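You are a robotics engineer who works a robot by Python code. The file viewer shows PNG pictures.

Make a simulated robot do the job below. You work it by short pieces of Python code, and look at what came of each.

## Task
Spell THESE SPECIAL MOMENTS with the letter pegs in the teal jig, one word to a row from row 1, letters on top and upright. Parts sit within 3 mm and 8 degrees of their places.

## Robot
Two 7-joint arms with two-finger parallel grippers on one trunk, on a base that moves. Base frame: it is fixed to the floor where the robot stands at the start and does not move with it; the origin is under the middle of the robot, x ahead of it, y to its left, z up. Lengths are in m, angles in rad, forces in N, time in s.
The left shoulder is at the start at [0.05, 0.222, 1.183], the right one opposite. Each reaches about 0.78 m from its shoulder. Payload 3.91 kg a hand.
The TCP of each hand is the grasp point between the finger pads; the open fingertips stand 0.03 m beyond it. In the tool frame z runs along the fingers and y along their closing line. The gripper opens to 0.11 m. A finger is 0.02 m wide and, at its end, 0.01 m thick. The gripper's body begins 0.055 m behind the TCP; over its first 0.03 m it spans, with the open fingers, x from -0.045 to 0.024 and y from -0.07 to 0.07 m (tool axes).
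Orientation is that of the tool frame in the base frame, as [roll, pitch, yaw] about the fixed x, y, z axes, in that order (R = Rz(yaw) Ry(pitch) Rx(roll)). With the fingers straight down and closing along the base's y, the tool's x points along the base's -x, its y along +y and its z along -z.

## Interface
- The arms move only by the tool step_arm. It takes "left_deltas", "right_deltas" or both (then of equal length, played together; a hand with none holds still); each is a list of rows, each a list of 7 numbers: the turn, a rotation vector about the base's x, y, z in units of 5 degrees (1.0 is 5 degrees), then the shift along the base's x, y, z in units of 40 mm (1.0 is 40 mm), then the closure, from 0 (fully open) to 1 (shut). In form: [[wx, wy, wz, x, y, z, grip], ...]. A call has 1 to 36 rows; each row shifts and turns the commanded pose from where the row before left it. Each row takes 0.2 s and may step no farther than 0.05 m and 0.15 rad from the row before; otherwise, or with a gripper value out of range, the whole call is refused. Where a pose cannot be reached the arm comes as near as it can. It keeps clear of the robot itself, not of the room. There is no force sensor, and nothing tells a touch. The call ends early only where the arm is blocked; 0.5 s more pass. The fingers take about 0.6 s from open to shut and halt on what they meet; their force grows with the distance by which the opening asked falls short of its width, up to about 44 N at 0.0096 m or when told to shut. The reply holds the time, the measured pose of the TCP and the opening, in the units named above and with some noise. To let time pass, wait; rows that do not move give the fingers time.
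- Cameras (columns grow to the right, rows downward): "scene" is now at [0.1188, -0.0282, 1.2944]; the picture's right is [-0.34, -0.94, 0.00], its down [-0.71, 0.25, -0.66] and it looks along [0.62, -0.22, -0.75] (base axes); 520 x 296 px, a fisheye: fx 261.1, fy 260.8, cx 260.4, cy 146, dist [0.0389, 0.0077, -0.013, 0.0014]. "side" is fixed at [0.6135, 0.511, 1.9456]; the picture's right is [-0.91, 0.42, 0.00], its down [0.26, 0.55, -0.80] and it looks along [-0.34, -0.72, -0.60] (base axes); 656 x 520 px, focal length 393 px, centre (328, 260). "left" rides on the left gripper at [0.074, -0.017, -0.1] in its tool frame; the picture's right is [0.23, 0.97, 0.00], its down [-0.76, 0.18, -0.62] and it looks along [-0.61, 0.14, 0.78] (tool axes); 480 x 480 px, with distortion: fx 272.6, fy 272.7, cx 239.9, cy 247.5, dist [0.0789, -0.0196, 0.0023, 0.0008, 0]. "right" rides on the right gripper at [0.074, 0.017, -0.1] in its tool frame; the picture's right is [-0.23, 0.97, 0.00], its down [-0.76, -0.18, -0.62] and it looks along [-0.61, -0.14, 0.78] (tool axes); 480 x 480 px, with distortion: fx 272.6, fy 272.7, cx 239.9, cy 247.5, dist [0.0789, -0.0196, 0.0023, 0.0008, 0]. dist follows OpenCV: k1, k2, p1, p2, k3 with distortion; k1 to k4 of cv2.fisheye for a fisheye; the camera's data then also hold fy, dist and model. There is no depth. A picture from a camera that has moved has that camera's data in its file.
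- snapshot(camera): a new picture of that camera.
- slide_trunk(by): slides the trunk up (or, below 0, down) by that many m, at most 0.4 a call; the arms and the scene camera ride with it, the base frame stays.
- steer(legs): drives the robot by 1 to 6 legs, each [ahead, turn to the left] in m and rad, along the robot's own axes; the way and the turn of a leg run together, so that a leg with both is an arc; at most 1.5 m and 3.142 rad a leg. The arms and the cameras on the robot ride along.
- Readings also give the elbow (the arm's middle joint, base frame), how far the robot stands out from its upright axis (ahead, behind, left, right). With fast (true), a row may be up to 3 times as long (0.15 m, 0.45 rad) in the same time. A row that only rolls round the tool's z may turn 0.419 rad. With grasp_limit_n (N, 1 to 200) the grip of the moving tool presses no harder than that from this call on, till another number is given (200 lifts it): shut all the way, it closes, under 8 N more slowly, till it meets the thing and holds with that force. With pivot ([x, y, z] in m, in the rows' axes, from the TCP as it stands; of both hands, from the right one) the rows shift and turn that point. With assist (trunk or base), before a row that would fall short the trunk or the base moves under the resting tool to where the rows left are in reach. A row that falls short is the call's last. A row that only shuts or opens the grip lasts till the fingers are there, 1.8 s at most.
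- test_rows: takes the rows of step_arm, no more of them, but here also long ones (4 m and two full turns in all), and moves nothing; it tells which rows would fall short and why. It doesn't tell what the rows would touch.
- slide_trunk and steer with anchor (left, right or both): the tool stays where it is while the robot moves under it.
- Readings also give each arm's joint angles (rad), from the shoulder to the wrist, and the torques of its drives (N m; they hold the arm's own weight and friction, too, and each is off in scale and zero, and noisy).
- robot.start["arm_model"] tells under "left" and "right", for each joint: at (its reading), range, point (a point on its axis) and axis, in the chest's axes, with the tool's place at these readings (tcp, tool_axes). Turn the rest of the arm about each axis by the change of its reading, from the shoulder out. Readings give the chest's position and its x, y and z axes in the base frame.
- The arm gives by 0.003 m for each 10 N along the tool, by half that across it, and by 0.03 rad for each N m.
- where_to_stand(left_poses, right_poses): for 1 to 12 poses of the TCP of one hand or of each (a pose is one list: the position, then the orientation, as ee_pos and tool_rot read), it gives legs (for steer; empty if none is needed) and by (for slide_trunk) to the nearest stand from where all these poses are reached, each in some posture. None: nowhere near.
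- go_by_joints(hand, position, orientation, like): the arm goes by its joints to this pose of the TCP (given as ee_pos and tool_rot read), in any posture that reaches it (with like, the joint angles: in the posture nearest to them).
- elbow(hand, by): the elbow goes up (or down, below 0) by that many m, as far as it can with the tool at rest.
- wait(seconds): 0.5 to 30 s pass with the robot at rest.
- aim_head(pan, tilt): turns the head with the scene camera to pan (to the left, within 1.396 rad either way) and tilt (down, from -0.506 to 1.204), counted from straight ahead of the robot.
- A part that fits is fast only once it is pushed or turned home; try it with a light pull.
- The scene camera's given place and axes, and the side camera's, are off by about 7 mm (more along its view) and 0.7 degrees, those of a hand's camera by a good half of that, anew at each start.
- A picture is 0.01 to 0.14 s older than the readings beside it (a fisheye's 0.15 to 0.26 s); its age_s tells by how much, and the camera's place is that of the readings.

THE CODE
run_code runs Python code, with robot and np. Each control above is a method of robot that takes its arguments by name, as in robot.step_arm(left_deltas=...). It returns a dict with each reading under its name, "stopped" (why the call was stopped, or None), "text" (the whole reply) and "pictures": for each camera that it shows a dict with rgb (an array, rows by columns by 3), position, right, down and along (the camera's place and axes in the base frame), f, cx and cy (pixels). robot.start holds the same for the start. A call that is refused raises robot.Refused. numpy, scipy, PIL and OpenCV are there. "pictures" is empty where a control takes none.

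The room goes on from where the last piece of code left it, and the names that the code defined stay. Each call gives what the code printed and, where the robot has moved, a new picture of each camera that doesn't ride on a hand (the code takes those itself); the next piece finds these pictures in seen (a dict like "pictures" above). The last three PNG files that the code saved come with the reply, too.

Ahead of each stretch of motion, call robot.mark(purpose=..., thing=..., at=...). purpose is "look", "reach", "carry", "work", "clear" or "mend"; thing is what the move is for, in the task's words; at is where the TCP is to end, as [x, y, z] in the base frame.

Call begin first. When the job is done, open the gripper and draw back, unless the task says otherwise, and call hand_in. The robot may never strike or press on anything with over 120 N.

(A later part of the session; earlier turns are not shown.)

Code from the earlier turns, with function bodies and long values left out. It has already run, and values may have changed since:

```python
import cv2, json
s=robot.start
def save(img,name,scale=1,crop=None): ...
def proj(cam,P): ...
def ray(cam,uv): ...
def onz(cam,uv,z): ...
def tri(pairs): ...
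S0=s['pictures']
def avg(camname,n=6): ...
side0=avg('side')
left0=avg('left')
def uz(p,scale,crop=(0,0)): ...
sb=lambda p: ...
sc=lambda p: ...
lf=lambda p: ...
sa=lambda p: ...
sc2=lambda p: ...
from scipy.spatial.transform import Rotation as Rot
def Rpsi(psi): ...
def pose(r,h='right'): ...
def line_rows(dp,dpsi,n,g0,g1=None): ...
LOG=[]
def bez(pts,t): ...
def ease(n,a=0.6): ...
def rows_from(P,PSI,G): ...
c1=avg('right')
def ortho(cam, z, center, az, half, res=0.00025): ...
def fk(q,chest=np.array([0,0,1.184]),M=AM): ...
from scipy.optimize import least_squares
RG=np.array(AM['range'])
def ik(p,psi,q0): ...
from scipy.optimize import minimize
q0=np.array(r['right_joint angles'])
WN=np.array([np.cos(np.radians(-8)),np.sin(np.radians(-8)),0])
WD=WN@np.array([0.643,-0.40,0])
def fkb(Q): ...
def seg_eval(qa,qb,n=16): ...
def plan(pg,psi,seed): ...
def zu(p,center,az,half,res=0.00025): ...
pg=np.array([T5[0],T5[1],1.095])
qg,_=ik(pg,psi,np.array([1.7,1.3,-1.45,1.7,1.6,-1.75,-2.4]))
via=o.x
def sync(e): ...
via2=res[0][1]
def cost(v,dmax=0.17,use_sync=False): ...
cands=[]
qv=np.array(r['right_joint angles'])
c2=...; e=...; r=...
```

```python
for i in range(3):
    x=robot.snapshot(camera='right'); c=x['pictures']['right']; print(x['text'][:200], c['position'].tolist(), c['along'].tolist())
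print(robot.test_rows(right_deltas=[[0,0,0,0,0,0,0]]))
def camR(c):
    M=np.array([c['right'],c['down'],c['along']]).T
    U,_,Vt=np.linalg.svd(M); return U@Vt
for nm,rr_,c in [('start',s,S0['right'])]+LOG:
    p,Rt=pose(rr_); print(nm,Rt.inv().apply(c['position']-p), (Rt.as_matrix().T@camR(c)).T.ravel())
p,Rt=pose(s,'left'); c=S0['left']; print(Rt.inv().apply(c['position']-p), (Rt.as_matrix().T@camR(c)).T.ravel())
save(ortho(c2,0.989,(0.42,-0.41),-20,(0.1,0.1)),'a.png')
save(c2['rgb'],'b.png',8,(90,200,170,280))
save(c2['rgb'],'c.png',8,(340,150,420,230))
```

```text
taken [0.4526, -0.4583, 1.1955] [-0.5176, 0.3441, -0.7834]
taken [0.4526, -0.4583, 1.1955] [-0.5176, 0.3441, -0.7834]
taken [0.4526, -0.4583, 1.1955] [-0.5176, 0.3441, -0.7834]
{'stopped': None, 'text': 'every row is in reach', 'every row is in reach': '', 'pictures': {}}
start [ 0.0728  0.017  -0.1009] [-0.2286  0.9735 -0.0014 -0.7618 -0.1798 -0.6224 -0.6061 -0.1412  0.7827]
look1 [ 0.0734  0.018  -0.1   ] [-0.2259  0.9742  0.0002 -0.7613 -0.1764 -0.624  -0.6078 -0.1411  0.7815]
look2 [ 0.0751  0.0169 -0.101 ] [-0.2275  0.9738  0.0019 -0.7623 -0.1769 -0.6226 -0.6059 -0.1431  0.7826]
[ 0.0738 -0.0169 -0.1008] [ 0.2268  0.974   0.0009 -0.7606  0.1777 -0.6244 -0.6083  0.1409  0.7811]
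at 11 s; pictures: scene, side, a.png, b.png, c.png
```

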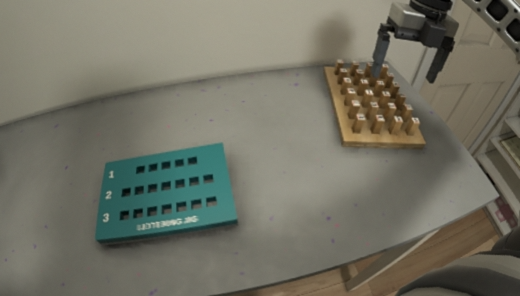

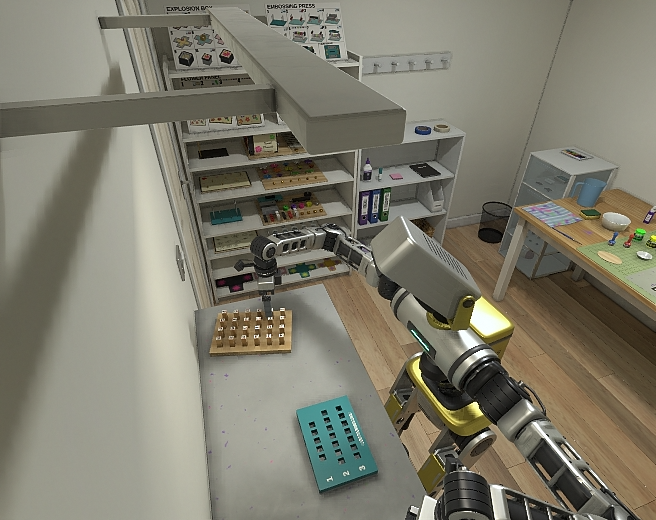

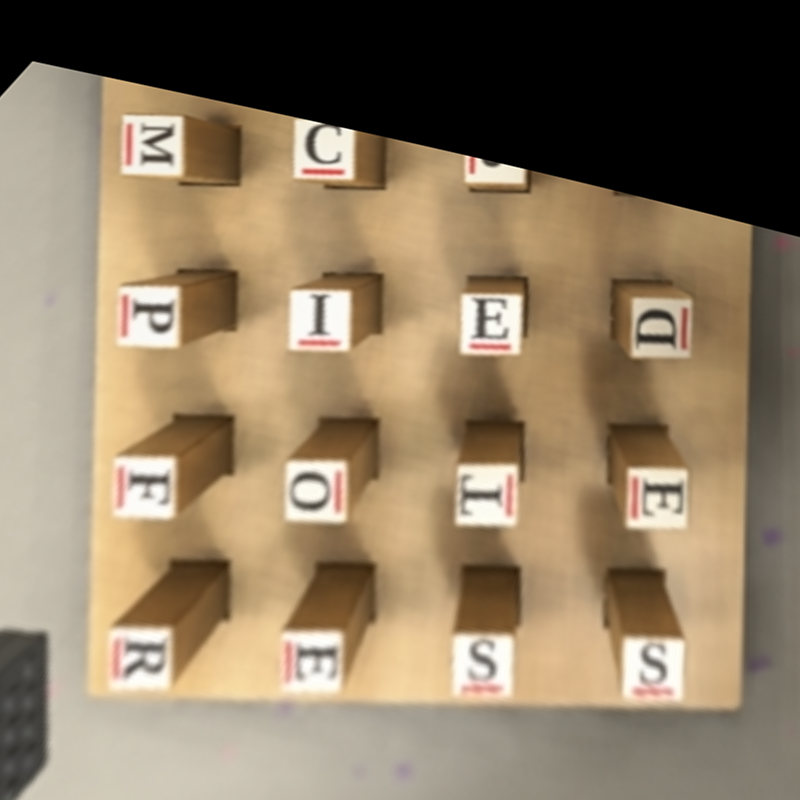

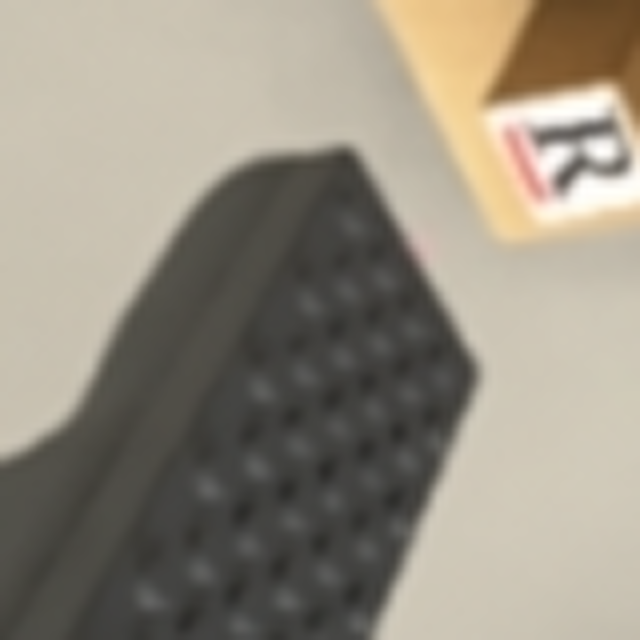

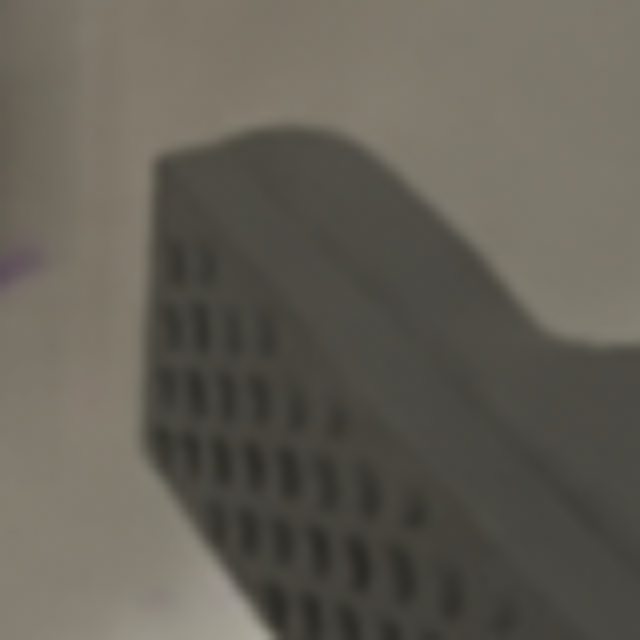

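```python
from scipy.ndimage import map_coordinates, gaussian_filter1d
T0=np.array([0.074,0.017,-0.1003])
R0=Rot.from_matrix(np.array([[-0.2272,0.9738,0],[-0.7615,-0.1777,-0.6233],[-0.607,-0.1416,0.782]]).T).as_matrix()
def tool_of(c):
    Rt=camR(c)@R0.T; return c['position']-Rt@T0, Rt
def cam_from(p,Rt,mount,c):
    Rc=Rt@Rot.from_rotvec(mount[3:6]).as_matrix()@R0
    d=dict(c); d.update(position=p+Rt@(T0+mount[:3]),right=Rc[:,0],down=Rc[:,1],along=Rc[:,2]); return d
MOUNT=np.zeros(6)
def cal(c): return cam_from(*tool_of(c),MOUNT,c)
def sq(xy,z,yaw,size):
    a=np.radians(yaw); u=np.array([np.cos(a),np.sin(a),0]); v=np.array([-np.sin(a),np.cos(a),0]); c=np.array([xy[0],xy[1],z]); h=size/2
    return np.array([c+h*u+h*v,c-h*u+h*v,c-h*u-h*v,c+h*u-h*v])
def Fpeg(img):
    f=img.astype(float); return f[...,0]-1.6*(f[...,1]-f[...,2])
def fit_quad(cam,F,xy,z,yaw,size,search=0.0025,sign=1,iters=2,span=0.7,minc=25):
    # returns the 4 edge offsets and corners (world on plane z, and pixels); sign=1: inside brighter
    xy=np.array(xy,float); out=None
    for it in range(iters):
        a=np.radians(yaw); u=np.array([np.cos(a),np.sin(a),0]); v=np.array([-np.sin(a),np.cos(a),0]); c=np.array([xy[0],xy[1],z]); h=size/2
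        sr=search if it==0 else 0.0012
        d=np.arange(-sr,sr+1e-9,0.00005); tt=np.linspace(-h*span,h*span,15); lines=[]; con=[]
        for nrm,tan in ((u,v),(v,-u),(-u,-v),(-v,u)):
            P=c+(h+d)[None,:,None]*nrm+tt[:,None,None]*tan
            uv=proj(cam,P.reshape(-1,3))
            if uv.min()<1 or uv[:,0].max()>F.shape[1]-2 or uv[:,1].max()>F.shape[0]-2: return None
            I=map_coordinates(F,[uv[:,1],uv[:,0]],order=3,mode='nearest').reshape(len(tt),len(d))
            g=-sign*gaussian_filter1d(I,3,axis=1,order=1,mode='nearest')
            gm=g.mean(0); k0=int(np.argmax(gm)); lo=max(0,k0-14); hi=min(len(d),k0+15)
            e=[]
            for j in range(len(tt)):
                gj=g[j,lo:hi]; w=np.maximum(gj-0.5*gj.max(),0); e.append((w@d[lo:hi])/(w.sum()+1e-9))
            e=np.array(e); co=np.polyfit(tt,e,1); lines.append((nrm,tan,co)); con.append((gm[lo:hi].sum(),np.std(e-np.polyval(co,tt))))
        cs=[]
        for k in range(4):
            n1,t1,c1_=lines[k]; n2,t2,c2_=lines[(k+1)%4]
            A=np.array([(n1-c1_[0]*t1)[:2],(n2-c2_[0]*t2)[:2]]); b=np.array([h+c1_[1],h+c2_[1]])
            cs.append(np.r_[c[:2]+np.linalg.solve(A,b),z])
        cs=np.array(cs); off=np.array([l[2][1] for l in lines])
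        xy=xy+(u*(off[0]-off[2])/2+v*(off[1]-off[3])/2)[:2]
        dy=-np.degrees(np.mean([l[2][0] for l in lines])); yaw+=np.clip(dy,-6,6)
        sz=size+np.array([off[0]+off[2],off[1]+off[3]]); size=np.clip(sz.mean(),size-0.001,size+0.001)
        out=dict(xy=xy,yaw=yaw,size=sz,corners=cs,uv=proj(cam,cs),uvc=proj(cam,np.r_[xy,z])[0],con=np.array(con))
    return out
# rack grid: i = row from far (0..5), j = column from left (0..3)
LET=[list('ELHA'),list('MBTG'),list('MCSN'),list('PIED'),list('FOTE'),list('RESS')]
def grid_from(p00,pa,pb): return {(i,j):np.array(p00)+i*np.array(pa)+j*np.array(pb) for i in range(6) for j in range(4)}
g1=grid_from((146,98),(-3.4,171.5),(171.5,3.6)); g1={k:zu(v,(0.455,-0.42),-20,(0.1,0.135)) for k,v in g1.items()}
g2=grid_from((162,-196),(-4,171),(170,3.8)); g2={k:zu(v,(0.42,-0.41),-20,(0.1,0.1)) for k,v in g2.items()}
OBS=[]
for vi,(c,g,skip) in enumerate(((c1,g1,[(0,1),(0,2),(5,1),(5,2)]),(c2,g2,[]))):
    F=Fpeg(c['rgb']); im=cv2.resize(c['rgb'],None,fx=3,fy=3,interpolation=cv2.INTER_CUBIC)
    for k,xy in g.items():
        if k in skip: continue
        o=fit_quad(c,F,xy,0.989,-21.2,0.015,search=0.0015)
        if o is None: continue
        OBS.append((vi,k,o)); print(vi,k,LET[k[0]][k[1]],o['xy'],round(o['yaw'],1),o['size']*1000,o['con'][:,0].round(0),(o['con'][:,1]*1000).round(2))
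        cv2.polylines(im,[np.round(((o['uv']+0.5)*3-0.5)*16).astype(np.int32)],True,(0,255,0),1,cv2.LINE_AA,4)
    save(im[:900,150:1300],'ab'[vi]+'.png')
```

```text
0 (0, 0) E [ 0.5804 -0.3989] -22.2 [15.6146 14.1571] [57.  8. 69. 68.] [0.03 0.32 0.02 0.03]
0 (0, 3) A [ 0.5337 -0.5177] -21.3 [15.7124 15.1335] [83. 78. 90. 97.] [0.12 0.04 0.03 0.03]
0 (1, 0) M [ 0.5406 -0.3822] -20.8 [15.5003 16.6282] [52. 24. 66. 76.] [0.04 0.09 0.06 0.02]
0 (1, 1) B [ 0.525  -0.4223] -21.3 [15.5121 16.1025] [74. 59. 81. 80.] [0.04 0.06 0.03 0.08]
0 (1, 2) T [ 0.5092 -0.4622] -21.6 [15.955  15.4477] [ 82.  87.  70. 104.] [0.06 0.03 0.05 0.02]
0 (1, 3) G [ 0.4936 -0.5021] -21.4 [15.6738 15.2203] [ 99.  98.  91. 101.] [0.08 0.04 0.03 0.02]
0 (2, 0) M [ 0.5005 -0.3669] -22.0 [15.3537 16.4344] [53. 23. 60. 79.] [0.06 0.09 0.04 0.02]
0 (2, 1) C [ 0.4848 -0.4069] -20.8 [15.6598 15.8481] [ 67. 106.  90.  95.] [0.1  0.04 0.02 0.02]
0 (2, 2) S [ 0.4693 -0.4467] -21.0 [15.1382 15.7947] [85. 74. 93. 98.] [0.03 0.06 0.03 0.07]
0 (2, 3) N [ 0.4536 -0.4864] -21.0 [15.3175 15.4124] [111.  83.  94. 119.] [0.05 0.08 0.03 0.03]
0 (3, 0) P [ 0.4604 -0.3515] -20.3 [14.9533 16.6633] [57. 26. 51. 67.] [0.09 0.12 0.07 0.06]
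0 (3, 1) I [ 0.4449 -0.3914] -21.5 [15.4379 15.881 ] [ 65. 112.  59.  93.] [0.16 0.04 0.09 0.02]
0 (3, 2) E [ 0.4293 -0.4312] -21.9 [15.1539 15.222 ] [36. 91. 70. 93.] [0.12 0.04 0.06 0.03]
0 (3, 3) D [ 0.4137 -0.4709] -21.7 [15.2321 15.2575] [112.  94. 113. 118.] [0.04 0.06 0.03 0.03]
0 (4, 0) F [ 0.4207 -0.3362] -20.1 [15.0121 16.7609] [80. 23. 47. 68.] [0.06 0.11 0.02 0.06]
0 (4, 1) O [ 0.405  -0.3761] -21.0 [15.1544 16.083 ] [109.  79.  63.  89.] [0.03 0.06 0.02 0.02]
0 (4, 2) T [ 0.3895 -0.4157] -21.4 [15.0555 15.9706] [113.  48.  85.  96.] [0.01 0.12 0.03 0.05]
0 (4, 3) E [ 0.3738 -0.4555] -21.4 [15.3466 15.2533] [117. 102. 137.  85.] [0.03 0.05 0.05 0.06]
0 (5, 0) R [ 0.3809 -0.3209] -20.5 [14.9469 16.66  ] [103.  22.  53.  64.] [0.04 0.15 0.02 0.07]
0 (5, 3) S [ 0.3342 -0.4401] -20.9 [15.1228 15.0063] [117.  88.  80. 109.] [0.07 0.04 0.04 0.03]
1 (2, 0) M [ 0.501  -0.3736] -21.2 [14.8497 15.23  ] [115.  87. 109. 118.] [0.03 0.05 0.03 0.02]
1 (3, 0) P [ 0.4611 -0.3581] -21.5 [15.0869 15.5403] [131.  53.  95. 107.] [0.05 0.04 0.05 0.04]
1 (3, 1) I [ 0.4455 -0.3981] -21.1 [15.1922 15.1539] [134.  79. 111. 126.] [0.05 0.03 0.03 0.03]
1 (3, 2) E [ 0.4299 -0.438 ] -21.2 [15.1695 15.048 ] [129.  90. 131. 144.] [0.03 0.06 0.05 0.09]
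1 (3, 3) D [ 0.4145 -0.4776] -21.5 [14.7501 14.9271] [83. 84. 77. 72.] [0.03 0.07 0.04 0.03]
1 (4, 0) F [ 0.4213 -0.3425] -21.6 [15.3198 15.8049] [120.  54.  86.  96.] [0.02 0.06 0.03 0.06]
1 (4, 1) O [ 0.4057 -0.3825] -21.1 [15.2817 15.3816] [125.  64. 104. 108.] [0.04 0.12 0.01 0.03]
1 (4, 2) T [ 0.3902 -0.4223] -21.3 [15.2532 15.3153] [121.  67. 120.  94.] [0.03 0.07 0.04 0.07]
1 (4, 3) E [ 0.3749 -0.462 ] -20.7 [15.0012 14.9982] [111. 110.  68.  46.] [0.04 0.04 0.06 0.05]
1 (5, 0) R [ 0.3815 -0.3268] -21.2 [15.3511 15.9606] [109.  47.  46.  84.] [0.02 0.05 0.07 0.05]
1 (5, 1) E [ 0.3661 -0.3669] -21.4 [15.2504 15.5174] [115.  42.  42.  79.] [0.03 0.05 0.06 0.1 ]
1 (5, 2) S [ 0.3505 -0.4067] -21.1 [15.8966 14.8034] [106.  63.  39.  71.] [0.05 0.07 0.05 0.05]
1 (5, 3) S [ 0.3351 -0.4464] -20.9 [15.7149 14.9884] [105.  96.  50.  69.] [0.06 0.05 0.06 0.05]
at 11 s; pictures: a.png, b.png
```

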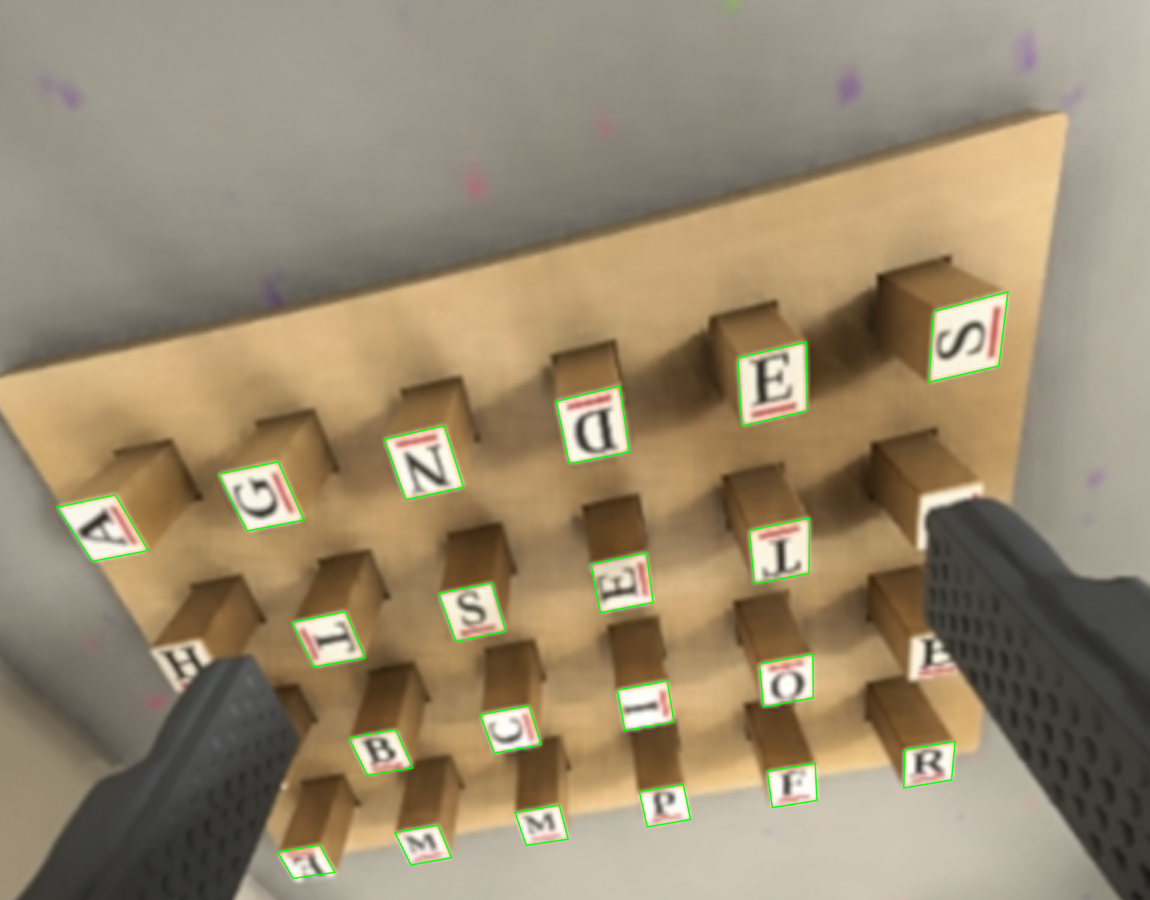

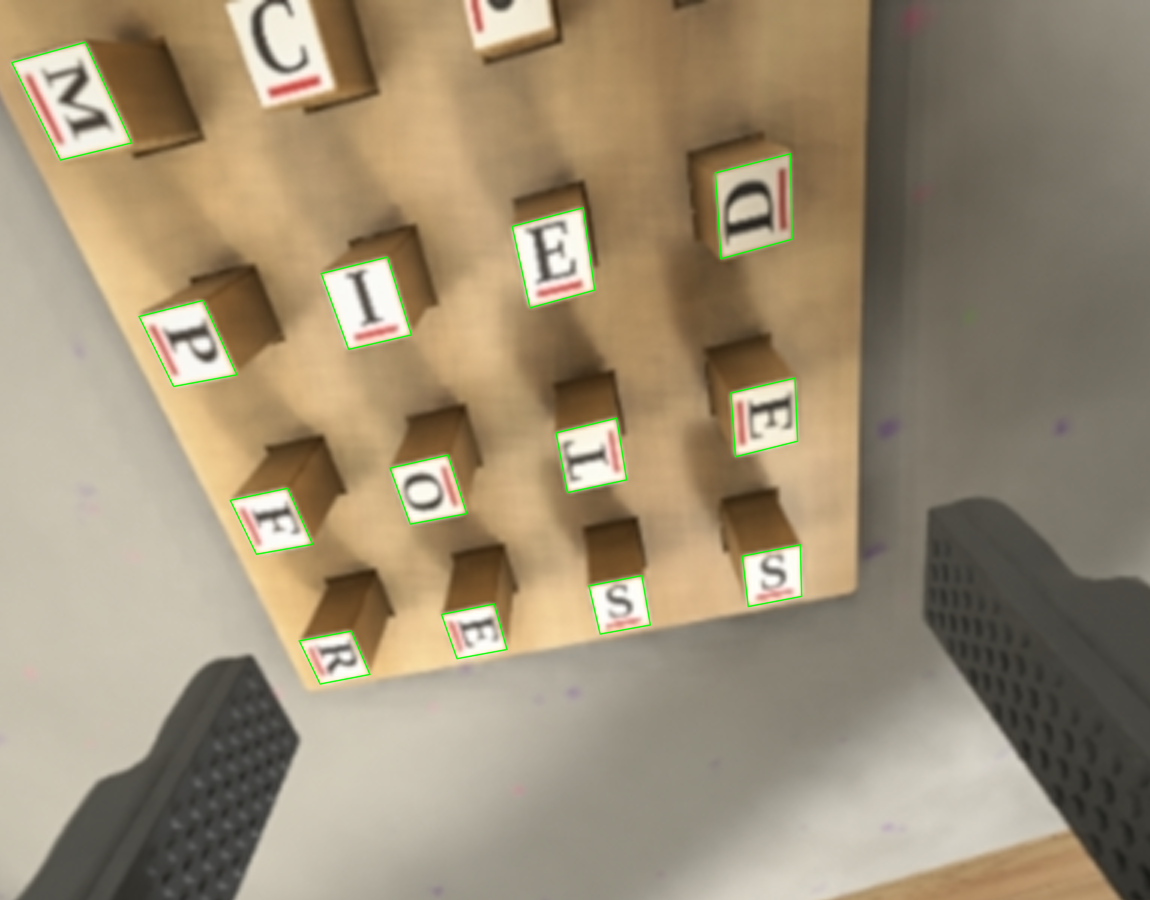

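```python
VIEWS=[c1,c2]
PEGOBS=[(vi,k,o['uvc']) for vi,k,o in OBS if k!=(0,0)]
FING=[(uz((347,146),8,(90,200)),1,-1,0.11),(uz((482,372),8,(90,200)),-1,-1,0.11),(uz((155,158),8,(340,150)),1,1,0.11),(uz((143,450),8,(340,150)),-1,1,0.11)]
HOLEOBS=[]
def rackpt(rk,k):
    a=rk[2]; u=np.array([np.cos(a),np.sin(a)]); v=np.array([-np.sin(a),np.cos(a)])
    return np.r_[rk[:2]+u*(2.5-k[0])*rk[3]+v*(1.5-k[1])*rk[3],rk[4]]
def ba(use_fing=True,sp=0.0004,sr=0.0012,verbose=True):
    TP=[tool_of(c) for c in VIEWS]; nv=len(VIEWS)
    def f(x):
        m=x[:6]; rk=x[6:11]; fg=x[11:14]; dv=x[14:].reshape(nv,6); res=[]
        cams=[cam_from(TP[i][0]+dv[i,:3],Rot.from_rotvec(dv[i,3:]).as_matrix()@TP[i][1],m,VIEWS[i]) for i in range(nv)]
        for vi,k,uv in PEGOBS: res+=list((proj(cams[vi],rackpt(rk,k))[0]-uv)/0.15)
        ct=cam_from(np.zeros(3),np.eye(3),m,VIEWS[0])
        if use_fing:
            for uv,sx,sy,w in FING: res+=list((proj(ct,[sx*fg[0],sy*(w/2+fg[2]),fg[1]])[0]-uv)/0.4)
        res+=[(fg[0]-0.01)/0.001,(fg[1]-0.03)/0.0007,fg[2]/0.0004]
        res+=list(m[:3]/0.004)+list(m[3:]/0.007)+list((dv[:,:3]/sp).ravel())+list((dv[:,3:]/sr).ravel())
        return np.array(res)
    x0=np.r_[np.zeros(6),0.457,-0.42,np.radians(-21.2),0.042,0.992,0.01,0.03,0,np.zeros(6*nv)]
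    o=least_squares(f,x0,x_scale=0.001,loss='soft_l1',f_scale=2)
    sd=np.sqrt(np.diag(np.linalg.inv(o.jac.T@o.jac)))
    if verbose:
        print('mount',o.x[:6]*1000,'+-',(sd[:6]*1000).round(1)); print('rack',o.x[6:11],np.degrees(o.x[8]),'+-',(sd[6:11]*1000).round(2)); print('fing',o.x[11:14]*1000)
        print('dv',(o.x[14:].reshape(nv,6)*1000).round(2)); n=len(PEGOBS)*2; print('rms px',np.sqrt(np.mean(o.fun[:n]**2))*0.15, 'fing',(o.fun[n:n+2*len(FING)]*0.4).round(2))
    return o
o=ba(False); o=ba(True)
```

```text
mount [-2.1015 -4.151  -0.0226 -7.1316  0.0814  0.9623] +- [3.8 1.9 4.  1.4 1.3 7. ]
rack [ 0.4563 -0.4242 -0.3743  0.0404  1.0001] -21.44567406443436 +- [ 4.48  2.25  7.05  2.46 12.52]
fing [10. 30. -0.]
dv [[ 0.02 -0.02 -0.11 -0.22  0.1   0.2 ]
 [-0.02  0.02  0.11 -0.11  0.28 -0.21]]
rms px 0.06430744776455048 fing [ 0.    0.   -0.   -0.21 -0.42 -0.   -0.41  0.  ]
mount [-3.6582 -3.4171 11.287  -6.9408 -0.0045 -1.2189] +- [0.5 0.3 1.  1.4 1.3 2.2]
rack [ 0.4544 -0.4249 -0.3721  0.0394  0.9935] -21.31942942279552 +- [0.47 0.55 2.29 0.33 1.48]
fing [ 9.5073 29.7945  0.0379]
dv [[ 0.12 -0.1  -0.09 -0.26  0.15  0.18]
 [-0.12  0.1   0.09 -0.1   0.35 -0.2 ]]
rms px 0.06452052228015456 fing [ 0.31 -0.19 -0.25  0.31  0.13 -0.01 -0.14 -0.13]
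at 11 s; pictures: none, as the robot has not moved
```

```python
MOUNT=o.x[:6].copy(); RK=o.x[6:11].copy()
k1,k2=cal(c1),cal(c2); h=lambda p: uz(p,2)
print('rack corner NR',tri([(k1,h((811,76))),(k2,h((671,394)))]))
print('rack corner NL',tri([(k1,h((752,500))),(k2,h((306,460)))]))
print('speck',tri([(k1,h((667,57))),(k2,h((692,286)))]))
print('speck',tri([(k1,h((816,65))),(k2,h((682,367)))]))
print('speck',tri([(k1,h((417,123))),(k2,h((709,13)))]))
print('speck',tri([(k1,h((831,319))),(k2,h((482,462)))]))
A=ortho(k1,0.958,(0.40,-0.41),-21.35,(0.1,0.08),0.0002); B=ortho(k2,0.958,(0.40,-0.41),-21.35,(0.1,0.08),0.0002)
save(np.vstack([A,B]),'a.png')
print(rackpt(RK,(4,2)), tool_of(c2))
for k in [(0,0),(0,1),(0,2),(0,3)]: print(k,rackpt(RK,k),WD-WN@rackpt(RK,k))
print(onz(k1,h([(0,355),(170,510),(355,668)]),0.94), WD-onz(k1,h([(0,355),(170,510),(355,668)]),0.94)@WN)
```

```text
rack corner NR (array([ 0.3046, -0.4612,  0.9619]), [array([-0.3, -0. ]), array([-0. ,  0.2])])
rack corner NL (array([ 0.3675, -0.2967,  0.9598]), [array([-0.5, -0.2]), array([-0. ,  0.5])])
speck (array([ 0.3354, -0.4876,  0.9413]), [array([-0.5, -0.1]), array([-0.1,  0.4])])
speck (array([ 0.3089, -0.4671,  0.9631]), [array([-11.5,   0.5]), array([-0.5,  7.3])])
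speck (array([ 0.416, -0.52 ,  0.942]), [array([-0.3, -0.1]), array([-0.2,  0.5])])
speck (array([ 0.308 , -0.3622,  0.9414]), [array([-0.4, -0.1]), array([-0. ,  0.3])])
[ 0.3922 -0.4218  0.9935] (array([ 0.3894, -0.4166,  1.095 ]), array([[ 0.9389, -0.3441,  0.0046],
       [-0.3441, -0.9389,  0.0029],
       [ 0.0034, -0.0043, -1.    ]]))
(0, 0) [ 0.5677 -0.4057  0.9935] 0.0738074159692953
(0, 1) [ 0.5533 -0.4424  0.9935] 0.08288618543269788
(0, 2) [ 0.539  -0.4791  0.9935] 0.09196495489610057
(0, 3) [ 0.5247 -0.5158  0.9935] 0.10104372435950315
[[ 0.6255 -0.5508  0.94  ]
 [ 0.6415 -0.452   0.94  ]
 [ 0.658  -0.2785  0.94  ]] [-0.0037 -0.0057  0.0021]
at 11 s; pictures: a.png
```

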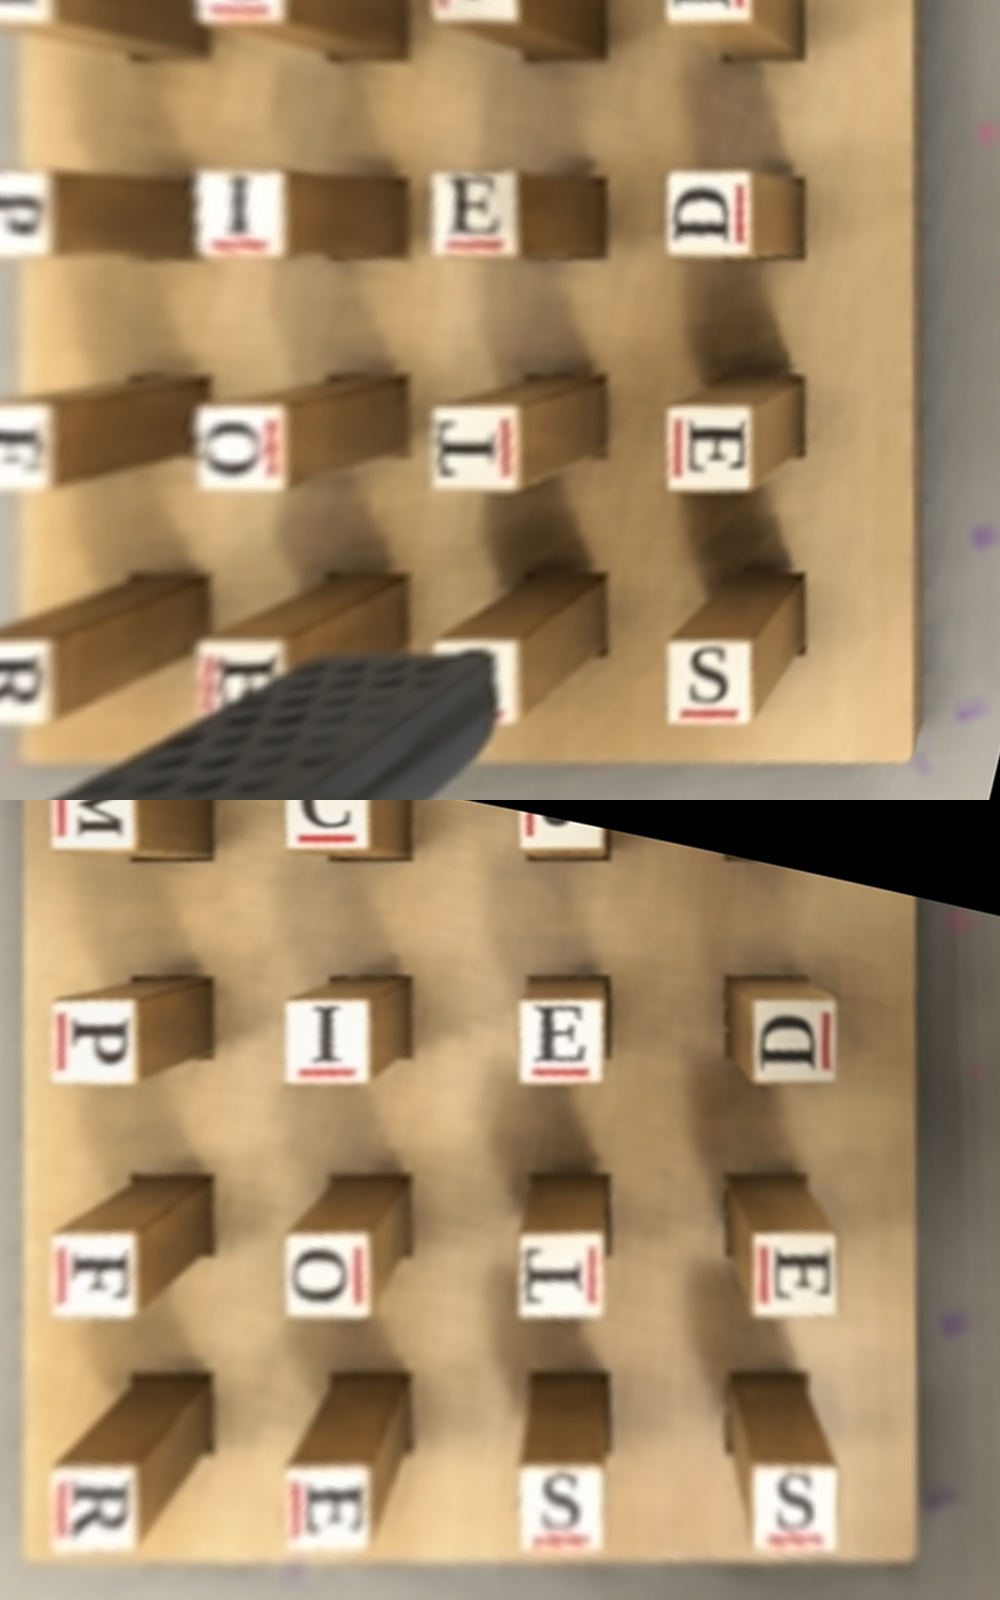

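```python
CMD=dict(p=pg.copy(),psi=160.0,g=0.0)
GOPEN=1-0.028/0.11
def psi_of(Rt): return np.degrees(np.arctan2(-Rt[1,0],-Rt[0,0]))
def play(P,PSI,G,test=True,**kw):
    P=[CMD['p']]+[np.array(p,float) for p in P]; PSI=[CMD['psi']]+list(PSI); G=[CMD['g']]+list(G)
    rows=rows_from(P,PSI,G)
    if test:
        t=robot.test_rows(right_deltas=rows)['text']
        if 'every row' not in t: raise RuntimeError(t)
    r=robot.step_arm(right_deltas=rows,**kw)
    CMD.update(p=P[-1].copy(),psi=PSI[-1],g=G[-1])
    if r['stopped']: print('STOPPED',r['stopped'])
    return r
def look(tag,r,n=6):
    c=avg('right',n); LOG.append((tag,r,c)); p,Rt=tool_of(c)
    print(tag,'t',r['t'],'tool',p,'err mm',((p-CMD['p'])*1000).round(2),'rot err mrad',(Rot.from_matrix(Rt@Rpsi(CMD['psi']).as_matrix().T).as_rotvec()*1000).round(1),'read',((np.array(r['right_ee_pos'])-p)*1000).round(1),'w',r['right_width'],'q',r['right_joint angles'])
    return c
tp=rackpt(RK,(4,2)); goal=np.array([tp[0],tp[1],1.034]); psi=np.degrees(RK[2])+180
robot.mark(purpose='reach',thing='letter peg T',at=[tp[0],tp[1],1.0055])
w=ease(5)[1:]; p0=CMD['p'].copy()
r=play([p0+(goal-p0)*t for t in w],[160+(psi-160)*t for t in w],[0.3,0.6,GOPEN,GOPEN,GOPEN])
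c3=look('preT',r)
save(c3['rgb'],'a.png',2)
```

```text
preT t 12.3 tool [ 0.3906 -0.4221  1.0343] err mm [-1.53 -0.29  0.34] rot err mrad [ 3.  -1.3  3.2] read [ 0.8  0.2 -0.5] w 0.0283 q [1.487, 1.403, -1.354, 1.796, 1.588, -1.702, -2.379]
at 12 s; pictures: scene, side, a.png
```

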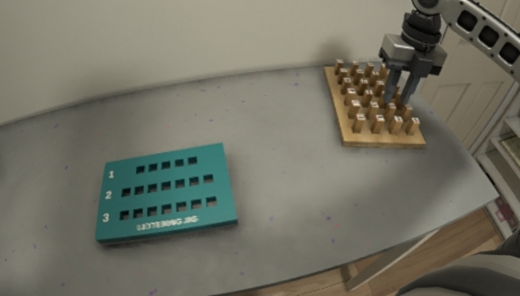

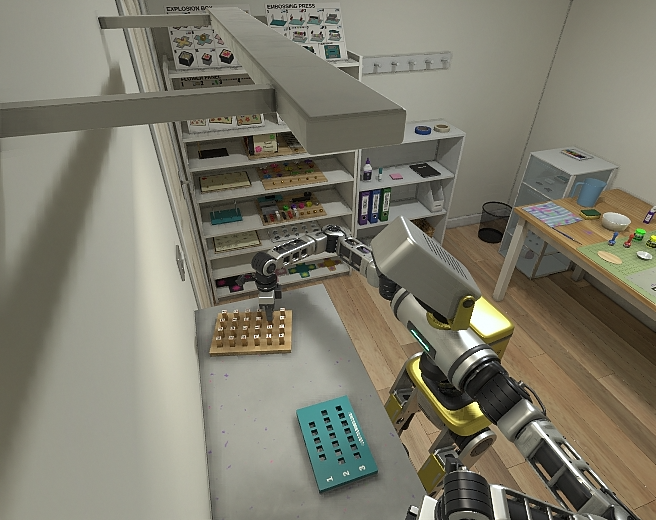

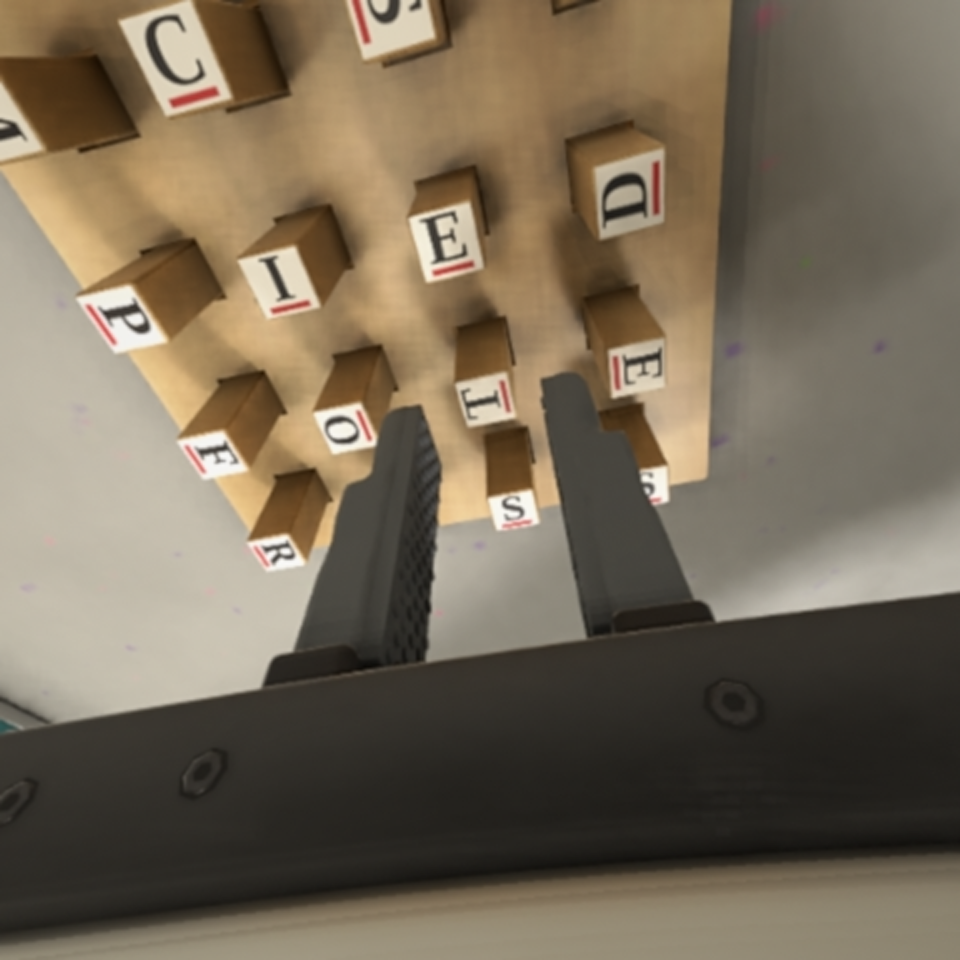

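```python
PEG=0.014
GONE=set()
def hand_mask(w,held=False):
    ct=cam_from(np.zeros(3),np.eye(3),MOUNT,c1); m=np.zeros((480,480),np.uint8)
    cv2.fillPoly(m,[np.array([[0,350],[480,291],[480,480],[0,480]],np.int32)],1)
    for sy in (-1,1):
        for (z0,z1,th) in ((0.03,0.0,0.011),(0.008,-0.05,0.017)):
            B=np.array([[x,sy*y,z] for x in(-0.0105,0.0105) for y in (w/2-0.0005,w/2+th) for z in (z0,z1)])
            cv2.fillConvexPoly(m,cv2.convexHull(proj(ct,B).round().astype(np.int32)),1)
    if held:
        B=np.array([[x,y,z] for x in(-0.008,0.008) for y in (-0.0075,0.0075) for z in (0.008,0.066)])
        cv2.fillConvexPoly(m,cv2.convexHull(proj(ct,B).round().astype(np.int32)),1)
    return cv2.dilate(m,np.ones((3,3),np.uint8))
def free(mask,uv):
    if uv.min()<3 or uv.max()>476: return False
    m=np.zeros_like(mask); cv2.fillConvexPoly(m,uv.round().astype(np.int32),1); return not (m&mask).any()
def see_pegs(c,w,held=False):
    k_=cal(c); F=Fpeg(c['rgb']); mask=hand_mask(w,held); out={}
    for k in [(i,j) for i in range(6) for j in range(4)]:
        if k in GONE: continue
        P=rackpt(RK,k)
        if (P-k_['position'])@k_['along']<0.05 or np.linalg.norm(P-k_['position'])>0.26: continue
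        if not free(mask,proj(k_,sq(P,P[2],np.degrees(RK[2]),PEG+0.001))): continue
        o=fit_quad(k_,F,P[:2],P[2],np.degrees(RK[2]),PEG,search=0.0018)
        if o is None or o['con'][:,0].min()<20 or o['con'][:,1].max()>0.00016 or np.abs(o['size']-PEG-0.0003).max()>0.0012: continue
        out[k]=o
    return out
pp=see_pegs(c3,0.028)
for k,o in pp.items(): print(k,LET[k[0]][k[1]],((o['xy']-rackpt(RK,k)[:2])*1000).round(2),round(o['yaw'],1),o['size']*1000)
VIEWS.append(c3); PEGOBS+=[(2,k,o['uvc']) for k,o in pp.items()]
o=ba(False); o=ba(True)
im=cv2.resize(c3['rgb'][160:280,180:300],None,fx=8,fy=8,interpolation=cv2.INTER_CUBIC)
ct=cam_from(np.zeros(3),np.eye(3),o.x[:6],c1)
for sx in(-1,1):
    for sy in(-1,1):
        uv=(proj(ct,[sx*o.x[11],sy*0.014,o.x[12]])[0]-[180,160]+0.5)*8-0.5; cv2.circle(im,tuple(uv.round().astype(int)),3,(0,255,0),-1)
save(im,'a.png')
```

```text
(3, 0) P [-0.54 -0.24] -21.1 [13.7388 14.0992]
(3, 1) I [-0.46 -0.35] -21.0 [13.6524 13.6871]
(3, 2) E [-0.46 -0.38] -21.3 [13.7507 13.6484]
(3, 3) D [-0.41 -0.44] -21.1 [13.5991 13.6166]
(4, 0) F [-0.57 -0.23] -21.0 [14.0285 14.4206]
(4, 2) T [-0.58 -0.3 ] -21.2 [13.9756 13.7735]
(5, 2) S [-0.7  -0.39] -21.8 [14.5692 13.72  ]
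mount [-3.6785 -3.3734 -0.068  -7.0078  0.5294  1.2562] +- [0.7 0.6 4.  1.2 1.1 7. ]
rack [ 0.4543 -0.4254 -0.3742  0.0393  1.0054] -21.438727468639623 +- [0.72 0.67 7.03 0.33 4.25]
fing [10. 30.  0.]
dv [[ 0.03 -0.01 -0.06  0.04  0.04  0.55]
 [-0.27 -0.17  0.09 -0.2   0.55  0.15]
 [ 0.24  0.18 -0.03  0.02 -0.56 -0.73]]
rms px 0.0642360815554618 fing [ 0.    0.    0.   -0.37 -0.34 -0.01 -0.4   0.03]
mount [-3.7264 -3.402  11.2632 -6.8682  0.5004 -1.1478] +- [0.4 0.3 1.  1.2 1.1 2.1]
rack [ 0.4542 -0.4252 -0.3718  0.0393  0.9941] -21.2999201615651 +- [0.37 0.41 2.2  0.23 1.12]
fing [ 9.5041 29.7936  0.0337]
dv [[ 0.12 -0.09 -0.07  0.01  0.06  0.53]
 [-0.34 -0.12  0.09 -0.22  0.61  0.16]
 [ 0.2   0.22 -0.03  0.01 -0.55 -0.74]]
rms px 0.06430625129863198 fing [ 0.31 -0.19 -0.26  0.32  0.12 -0.02 -0.14 -0.13]
at 12 s; pictures: a.png
```

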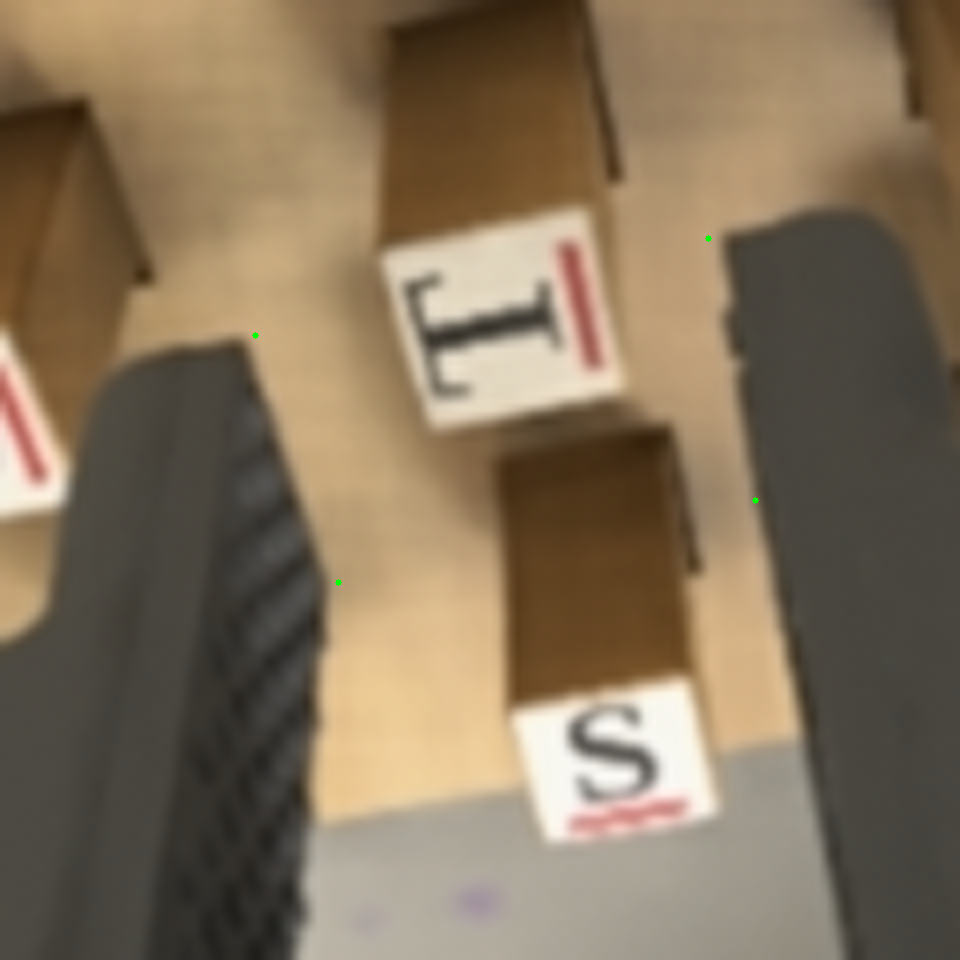

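```python
FING+=[(uz((244,340),8,(180,160)),1,-1,0.028),(uz((724,237),8,(180,160)),1,1,0.028)]
def ba(sp=0.0004,sr=0.0012,verbose=True):
    TP=[tool_of(c) for c in VIEWS]; nv=len(VIEWS); G=18
    pv=[[(k,uv) for vi,k,uv in PEGOBS if vi==i] for i in range(nv)]; hv=[[(k,uv) for vi,k,uv in HOLEOBS if vi==i] for i in range(nv)]
    def f(x):
        m=x[:6]; rk=x[6:11]; fg=x[11:14]; jg=x[14:20]; dv=x[20:].reshape(nv,6); res=[]
        for i in range(nv):
            cam=cam_from(TP[i][0]+dv[i,:3],Rot.from_rotvec(dv[i,3:]).as_matrix()@TP[i][1],m,VIEWS[i])
            P=[rackpt(rk,k) for k,_ in pv[i]]+[jigpt(jg,k) for k,_ in hv[i]]
            if P: res+=list(((proj(cam,P)-np.array([u for _,u in pv[i]+hv[i]]))/0.15).ravel())
        ct=cam_from(np.zeros(3),np.eye(3),m,VIEWS[0])
        for uv,sx,sy,w in FING: res+=list((proj(ct,[sx*fg[0],sy*(w/2+fg[2]),fg[1]])[0]-uv)/0.3)
        res+=[(fg[0]-0.01)/0.001,(fg[1]-0.03)/0.0007,fg[2]/0.002]+list((jg-JG0)/np.array([.02,.02,.1,.003,.004,.01]))
        res+=list(m[:2]/0.004)+[m[2]/0.01]+list(m[3:]/0.007)+list((dv[:,:3]/sp).ravel())+list((dv[:,3:]/sr).ravel())
        return np.array(res)
    x0=np.r_[MOUNT,RK,0.0095,0.03,0.0008,JG,np.zeros(6*nv)]
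    o=least_squares(f,x0,x_scale=0.001,loss='soft_l1',f_scale=2)
    sd=np.sqrt(np.diag(np.linalg.inv(o.jac.T@o.jac)))
    if verbose:
        print('mount',o.x[:6]*1000,'+-',(sd[:6]*1000).round(1)); print('rack',o.x[6:11].round(5).tolist(),np.degrees(o.x[8]),'+-',(sd[6:11]*1000).round(2)); print('fing',o.x[11:14]*1000)
        print('jig',o.x[14:20].round(5).tolist(),np.degrees(o.x[16]),'+-',(sd[14:20]*1000).round(2))
        print('dv',(o.x[20:].reshape(nv,6)*1000).round(2)); n=(len(PEGOBS)+len(HOLEOBS))*2; print('rms px',np.sqrt(np.mean(o.fun[:n]**2))*0.15, 'fing',(o.fun[n:n+2*len(FING)]*0.3).round(2))
    return o
# jig: centre (row 2, middle hole), yaw of "letter up", column pitch, row pitch, top z.  key (row 0..2, col 0..6 from left); row 0 uses cols 1..5
JG0=np.array([0.374,0.03,np.radians(-6.4),0.023,0.0425,0.964]); JG=JG0.copy()
HOLES=[(0,j) for j in range(1,6)]+[(i,j) for i in (1,2) for j in range(7)]
def jigpt(jg,k):
    a=jg[2]; u=np.array([np.cos(a),np.sin(a)]); v=np.array([-np.sin(a),np.cos(a)])
    return np.r_[jg[:2]+u*(1-k[0])*jg[4]+v*(3-k[1])*jg[3],jg[5]]
o=ba(); MOUNT=o.x[:6].copy(); RK=o.x[6:11].copy()
pp=see_pegs(c3,0.028); p,Rt=tool_of(c3)
print('T in tool frame',Rt.T@(np.r_[pp[(4,2)]['xy'],RK[4]]-p), pp[(4,2)]['size'],rackpt(RK,(4,2)))
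# jig from left camera at start and the two fixed cameras
for nm,cam,pts in (('left',left0,[lf((687,343)),lf((538,288)),lf((833,197)),lf((569,77))]),('side',side0,[sb((340,578)),sb((258,317)),sb((618,565)),sb((470,187))])):
    print(nm,onz(cam,pts,0.964))
print(np.array([jigpt(JG,k) for k in [(0,1),(0,5),(2,0),(2,6)]]))
print('side on pegs',onz(side0,[sa((188,385)),sa((234,171)),sa((690,364)),sa((699,155))],RK[4])-np.array([rackpt(RK,k) for k in [(0,0),(0,3),(5,0),(5,3)]]))
```

```text
mount [-2.478  -3.2146  9.4132 -6.8953  0.3161 -1.2001] +- [0.3 0.2 0.8 1.2 1.1 1.6]
rack [0.45498, -0.42546, -0.37175, 0.03967, 0.99432] -21.299958482366666 +- [0.36 0.41 1.74 0.22 1.2 ]
fing [ 9.6154 29.9443  1.0124]
jig [0.374, 0.03, -0.1117, 0.023, 0.0425, 0.964] -6.4 +- [ 20.  20. 100.   3.   4.  10.]
dv [[ 0.83 -0.23  0.09 -0.11 -0.19  0.4 ]
 [-0.64 -0.04  0.28 -0.14  0.66  0.13]
 [-0.08  0.27 -0.4  -0.08 -0.46 -0.74]]
rms px 0.06525726229329462 fing [ 0.37 -0.05 -0.29  0.29  0.31  0.12  0.04 -0.19  0.01 -0.22 -0.34 -0.09]
T in tool frame [ 0.0015 -0.0001  0.04  ] [0.0141 0.0139] [ 0.3923 -0.4223  0.9943]
left [[ 0.424   0.0632  0.964 ]
 [ 0.4133 -0.0286  0.964 ]
 [ 0.3429  0.0959  0.964 ]
 [ 0.327  -0.0418  0.964 ]]
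side [[ 0.4205  0.0649  0.964 ]
 [ 0.4093 -0.0258  0.964 ]
 [ 0.3402  0.0981  0.964 ]
 [ 0.324  -0.0388  0.964 ]]
[[ 0.4214  0.071   0.964 ]
 [ 0.4111 -0.0205  0.964 ]
 [ 0.3395  0.1033  0.964 ]
 [ 0.3241 -0.0338  0.964 ]]
side on pegs [[ 0.0006 -0.0002 -0.    ]
 [-0.0009 -0.0016  0.    ]
 [ 0.0009  0.0021  0.    ]
 [ 0.0003  0.0018  0.    ]]
at 12 s; pictures: none, as the robot has not moved
```

```python
GSHUT=0.92; DEPTH=0.018
def grasp(k,c,pp):
    p,Rt=tool_of(c); tgt=np.r_[pp[k]['xy'] if k in pp else rackpt(RK,k)[:2]+np.mean([o['xy']-rackpt(RK,kk)[:2] for kk,o in pp.items()],0),RK[4]-DEPTH+0.03]
    d=tgt-p; p0=CMD['p'].copy(); print('grasp shift mm',(d*1000).round(2))
    P=[p0+d*np.array([a,a,b]) for a,b in ((0.8,0.3),(1,0.75),(1,1),(1,1),(1,1))]
    return play(P,[CMD['psi']]*5,[CMD['g']]*4+[GSHUT])
r=grasp((4,2),c3,pp)
c4=look('gripT',r)
pp4=see_pegs(c4,0.014)
for k,o in pp4.items(): print(k,LET[k[0]][k[1]],((o['xy']-rackpt(RK,k)[:2])*1000).round(2),round(o['yaw'],1),o['size']*1000)
save(c4['rgb'],'a.png',2); save(c4['rgb'],'b.png',8,(185,160,305,280))
```

```text
grasp shift mm [  1.53  -0.33 -28.02]
gripT t 13.8 tool [ 0.3927 -0.4241  1.0059] err mm [-1.04 -1.98 -0.08] rot err mrad [ 3.6 -2.5  3. ] read [-0.2  1.7 -1.2] w 0.014 q [1.429, 1.407, -1.379, 1.794, 1.562, -1.623, -2.388]
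(3, 1) I [ 0.7  -1.35] -21.2 [13.5333 13.673 ]
(3, 2) E [ 0.8  -1.02] -21.4 [13.6348 13.5358]
(3, 3) D [ 0.97 -0.69] -21.2 [13.5133 13.5095]
(4, 0) F [ 0.85 -1.81] -21.1 [13.8809 14.2156]
(5, 0) R [ 1.11 -1.9 ] -21.4 [14.1278 14.4572]
at 14 s; pictures: scene, side, a.png, b.png
```

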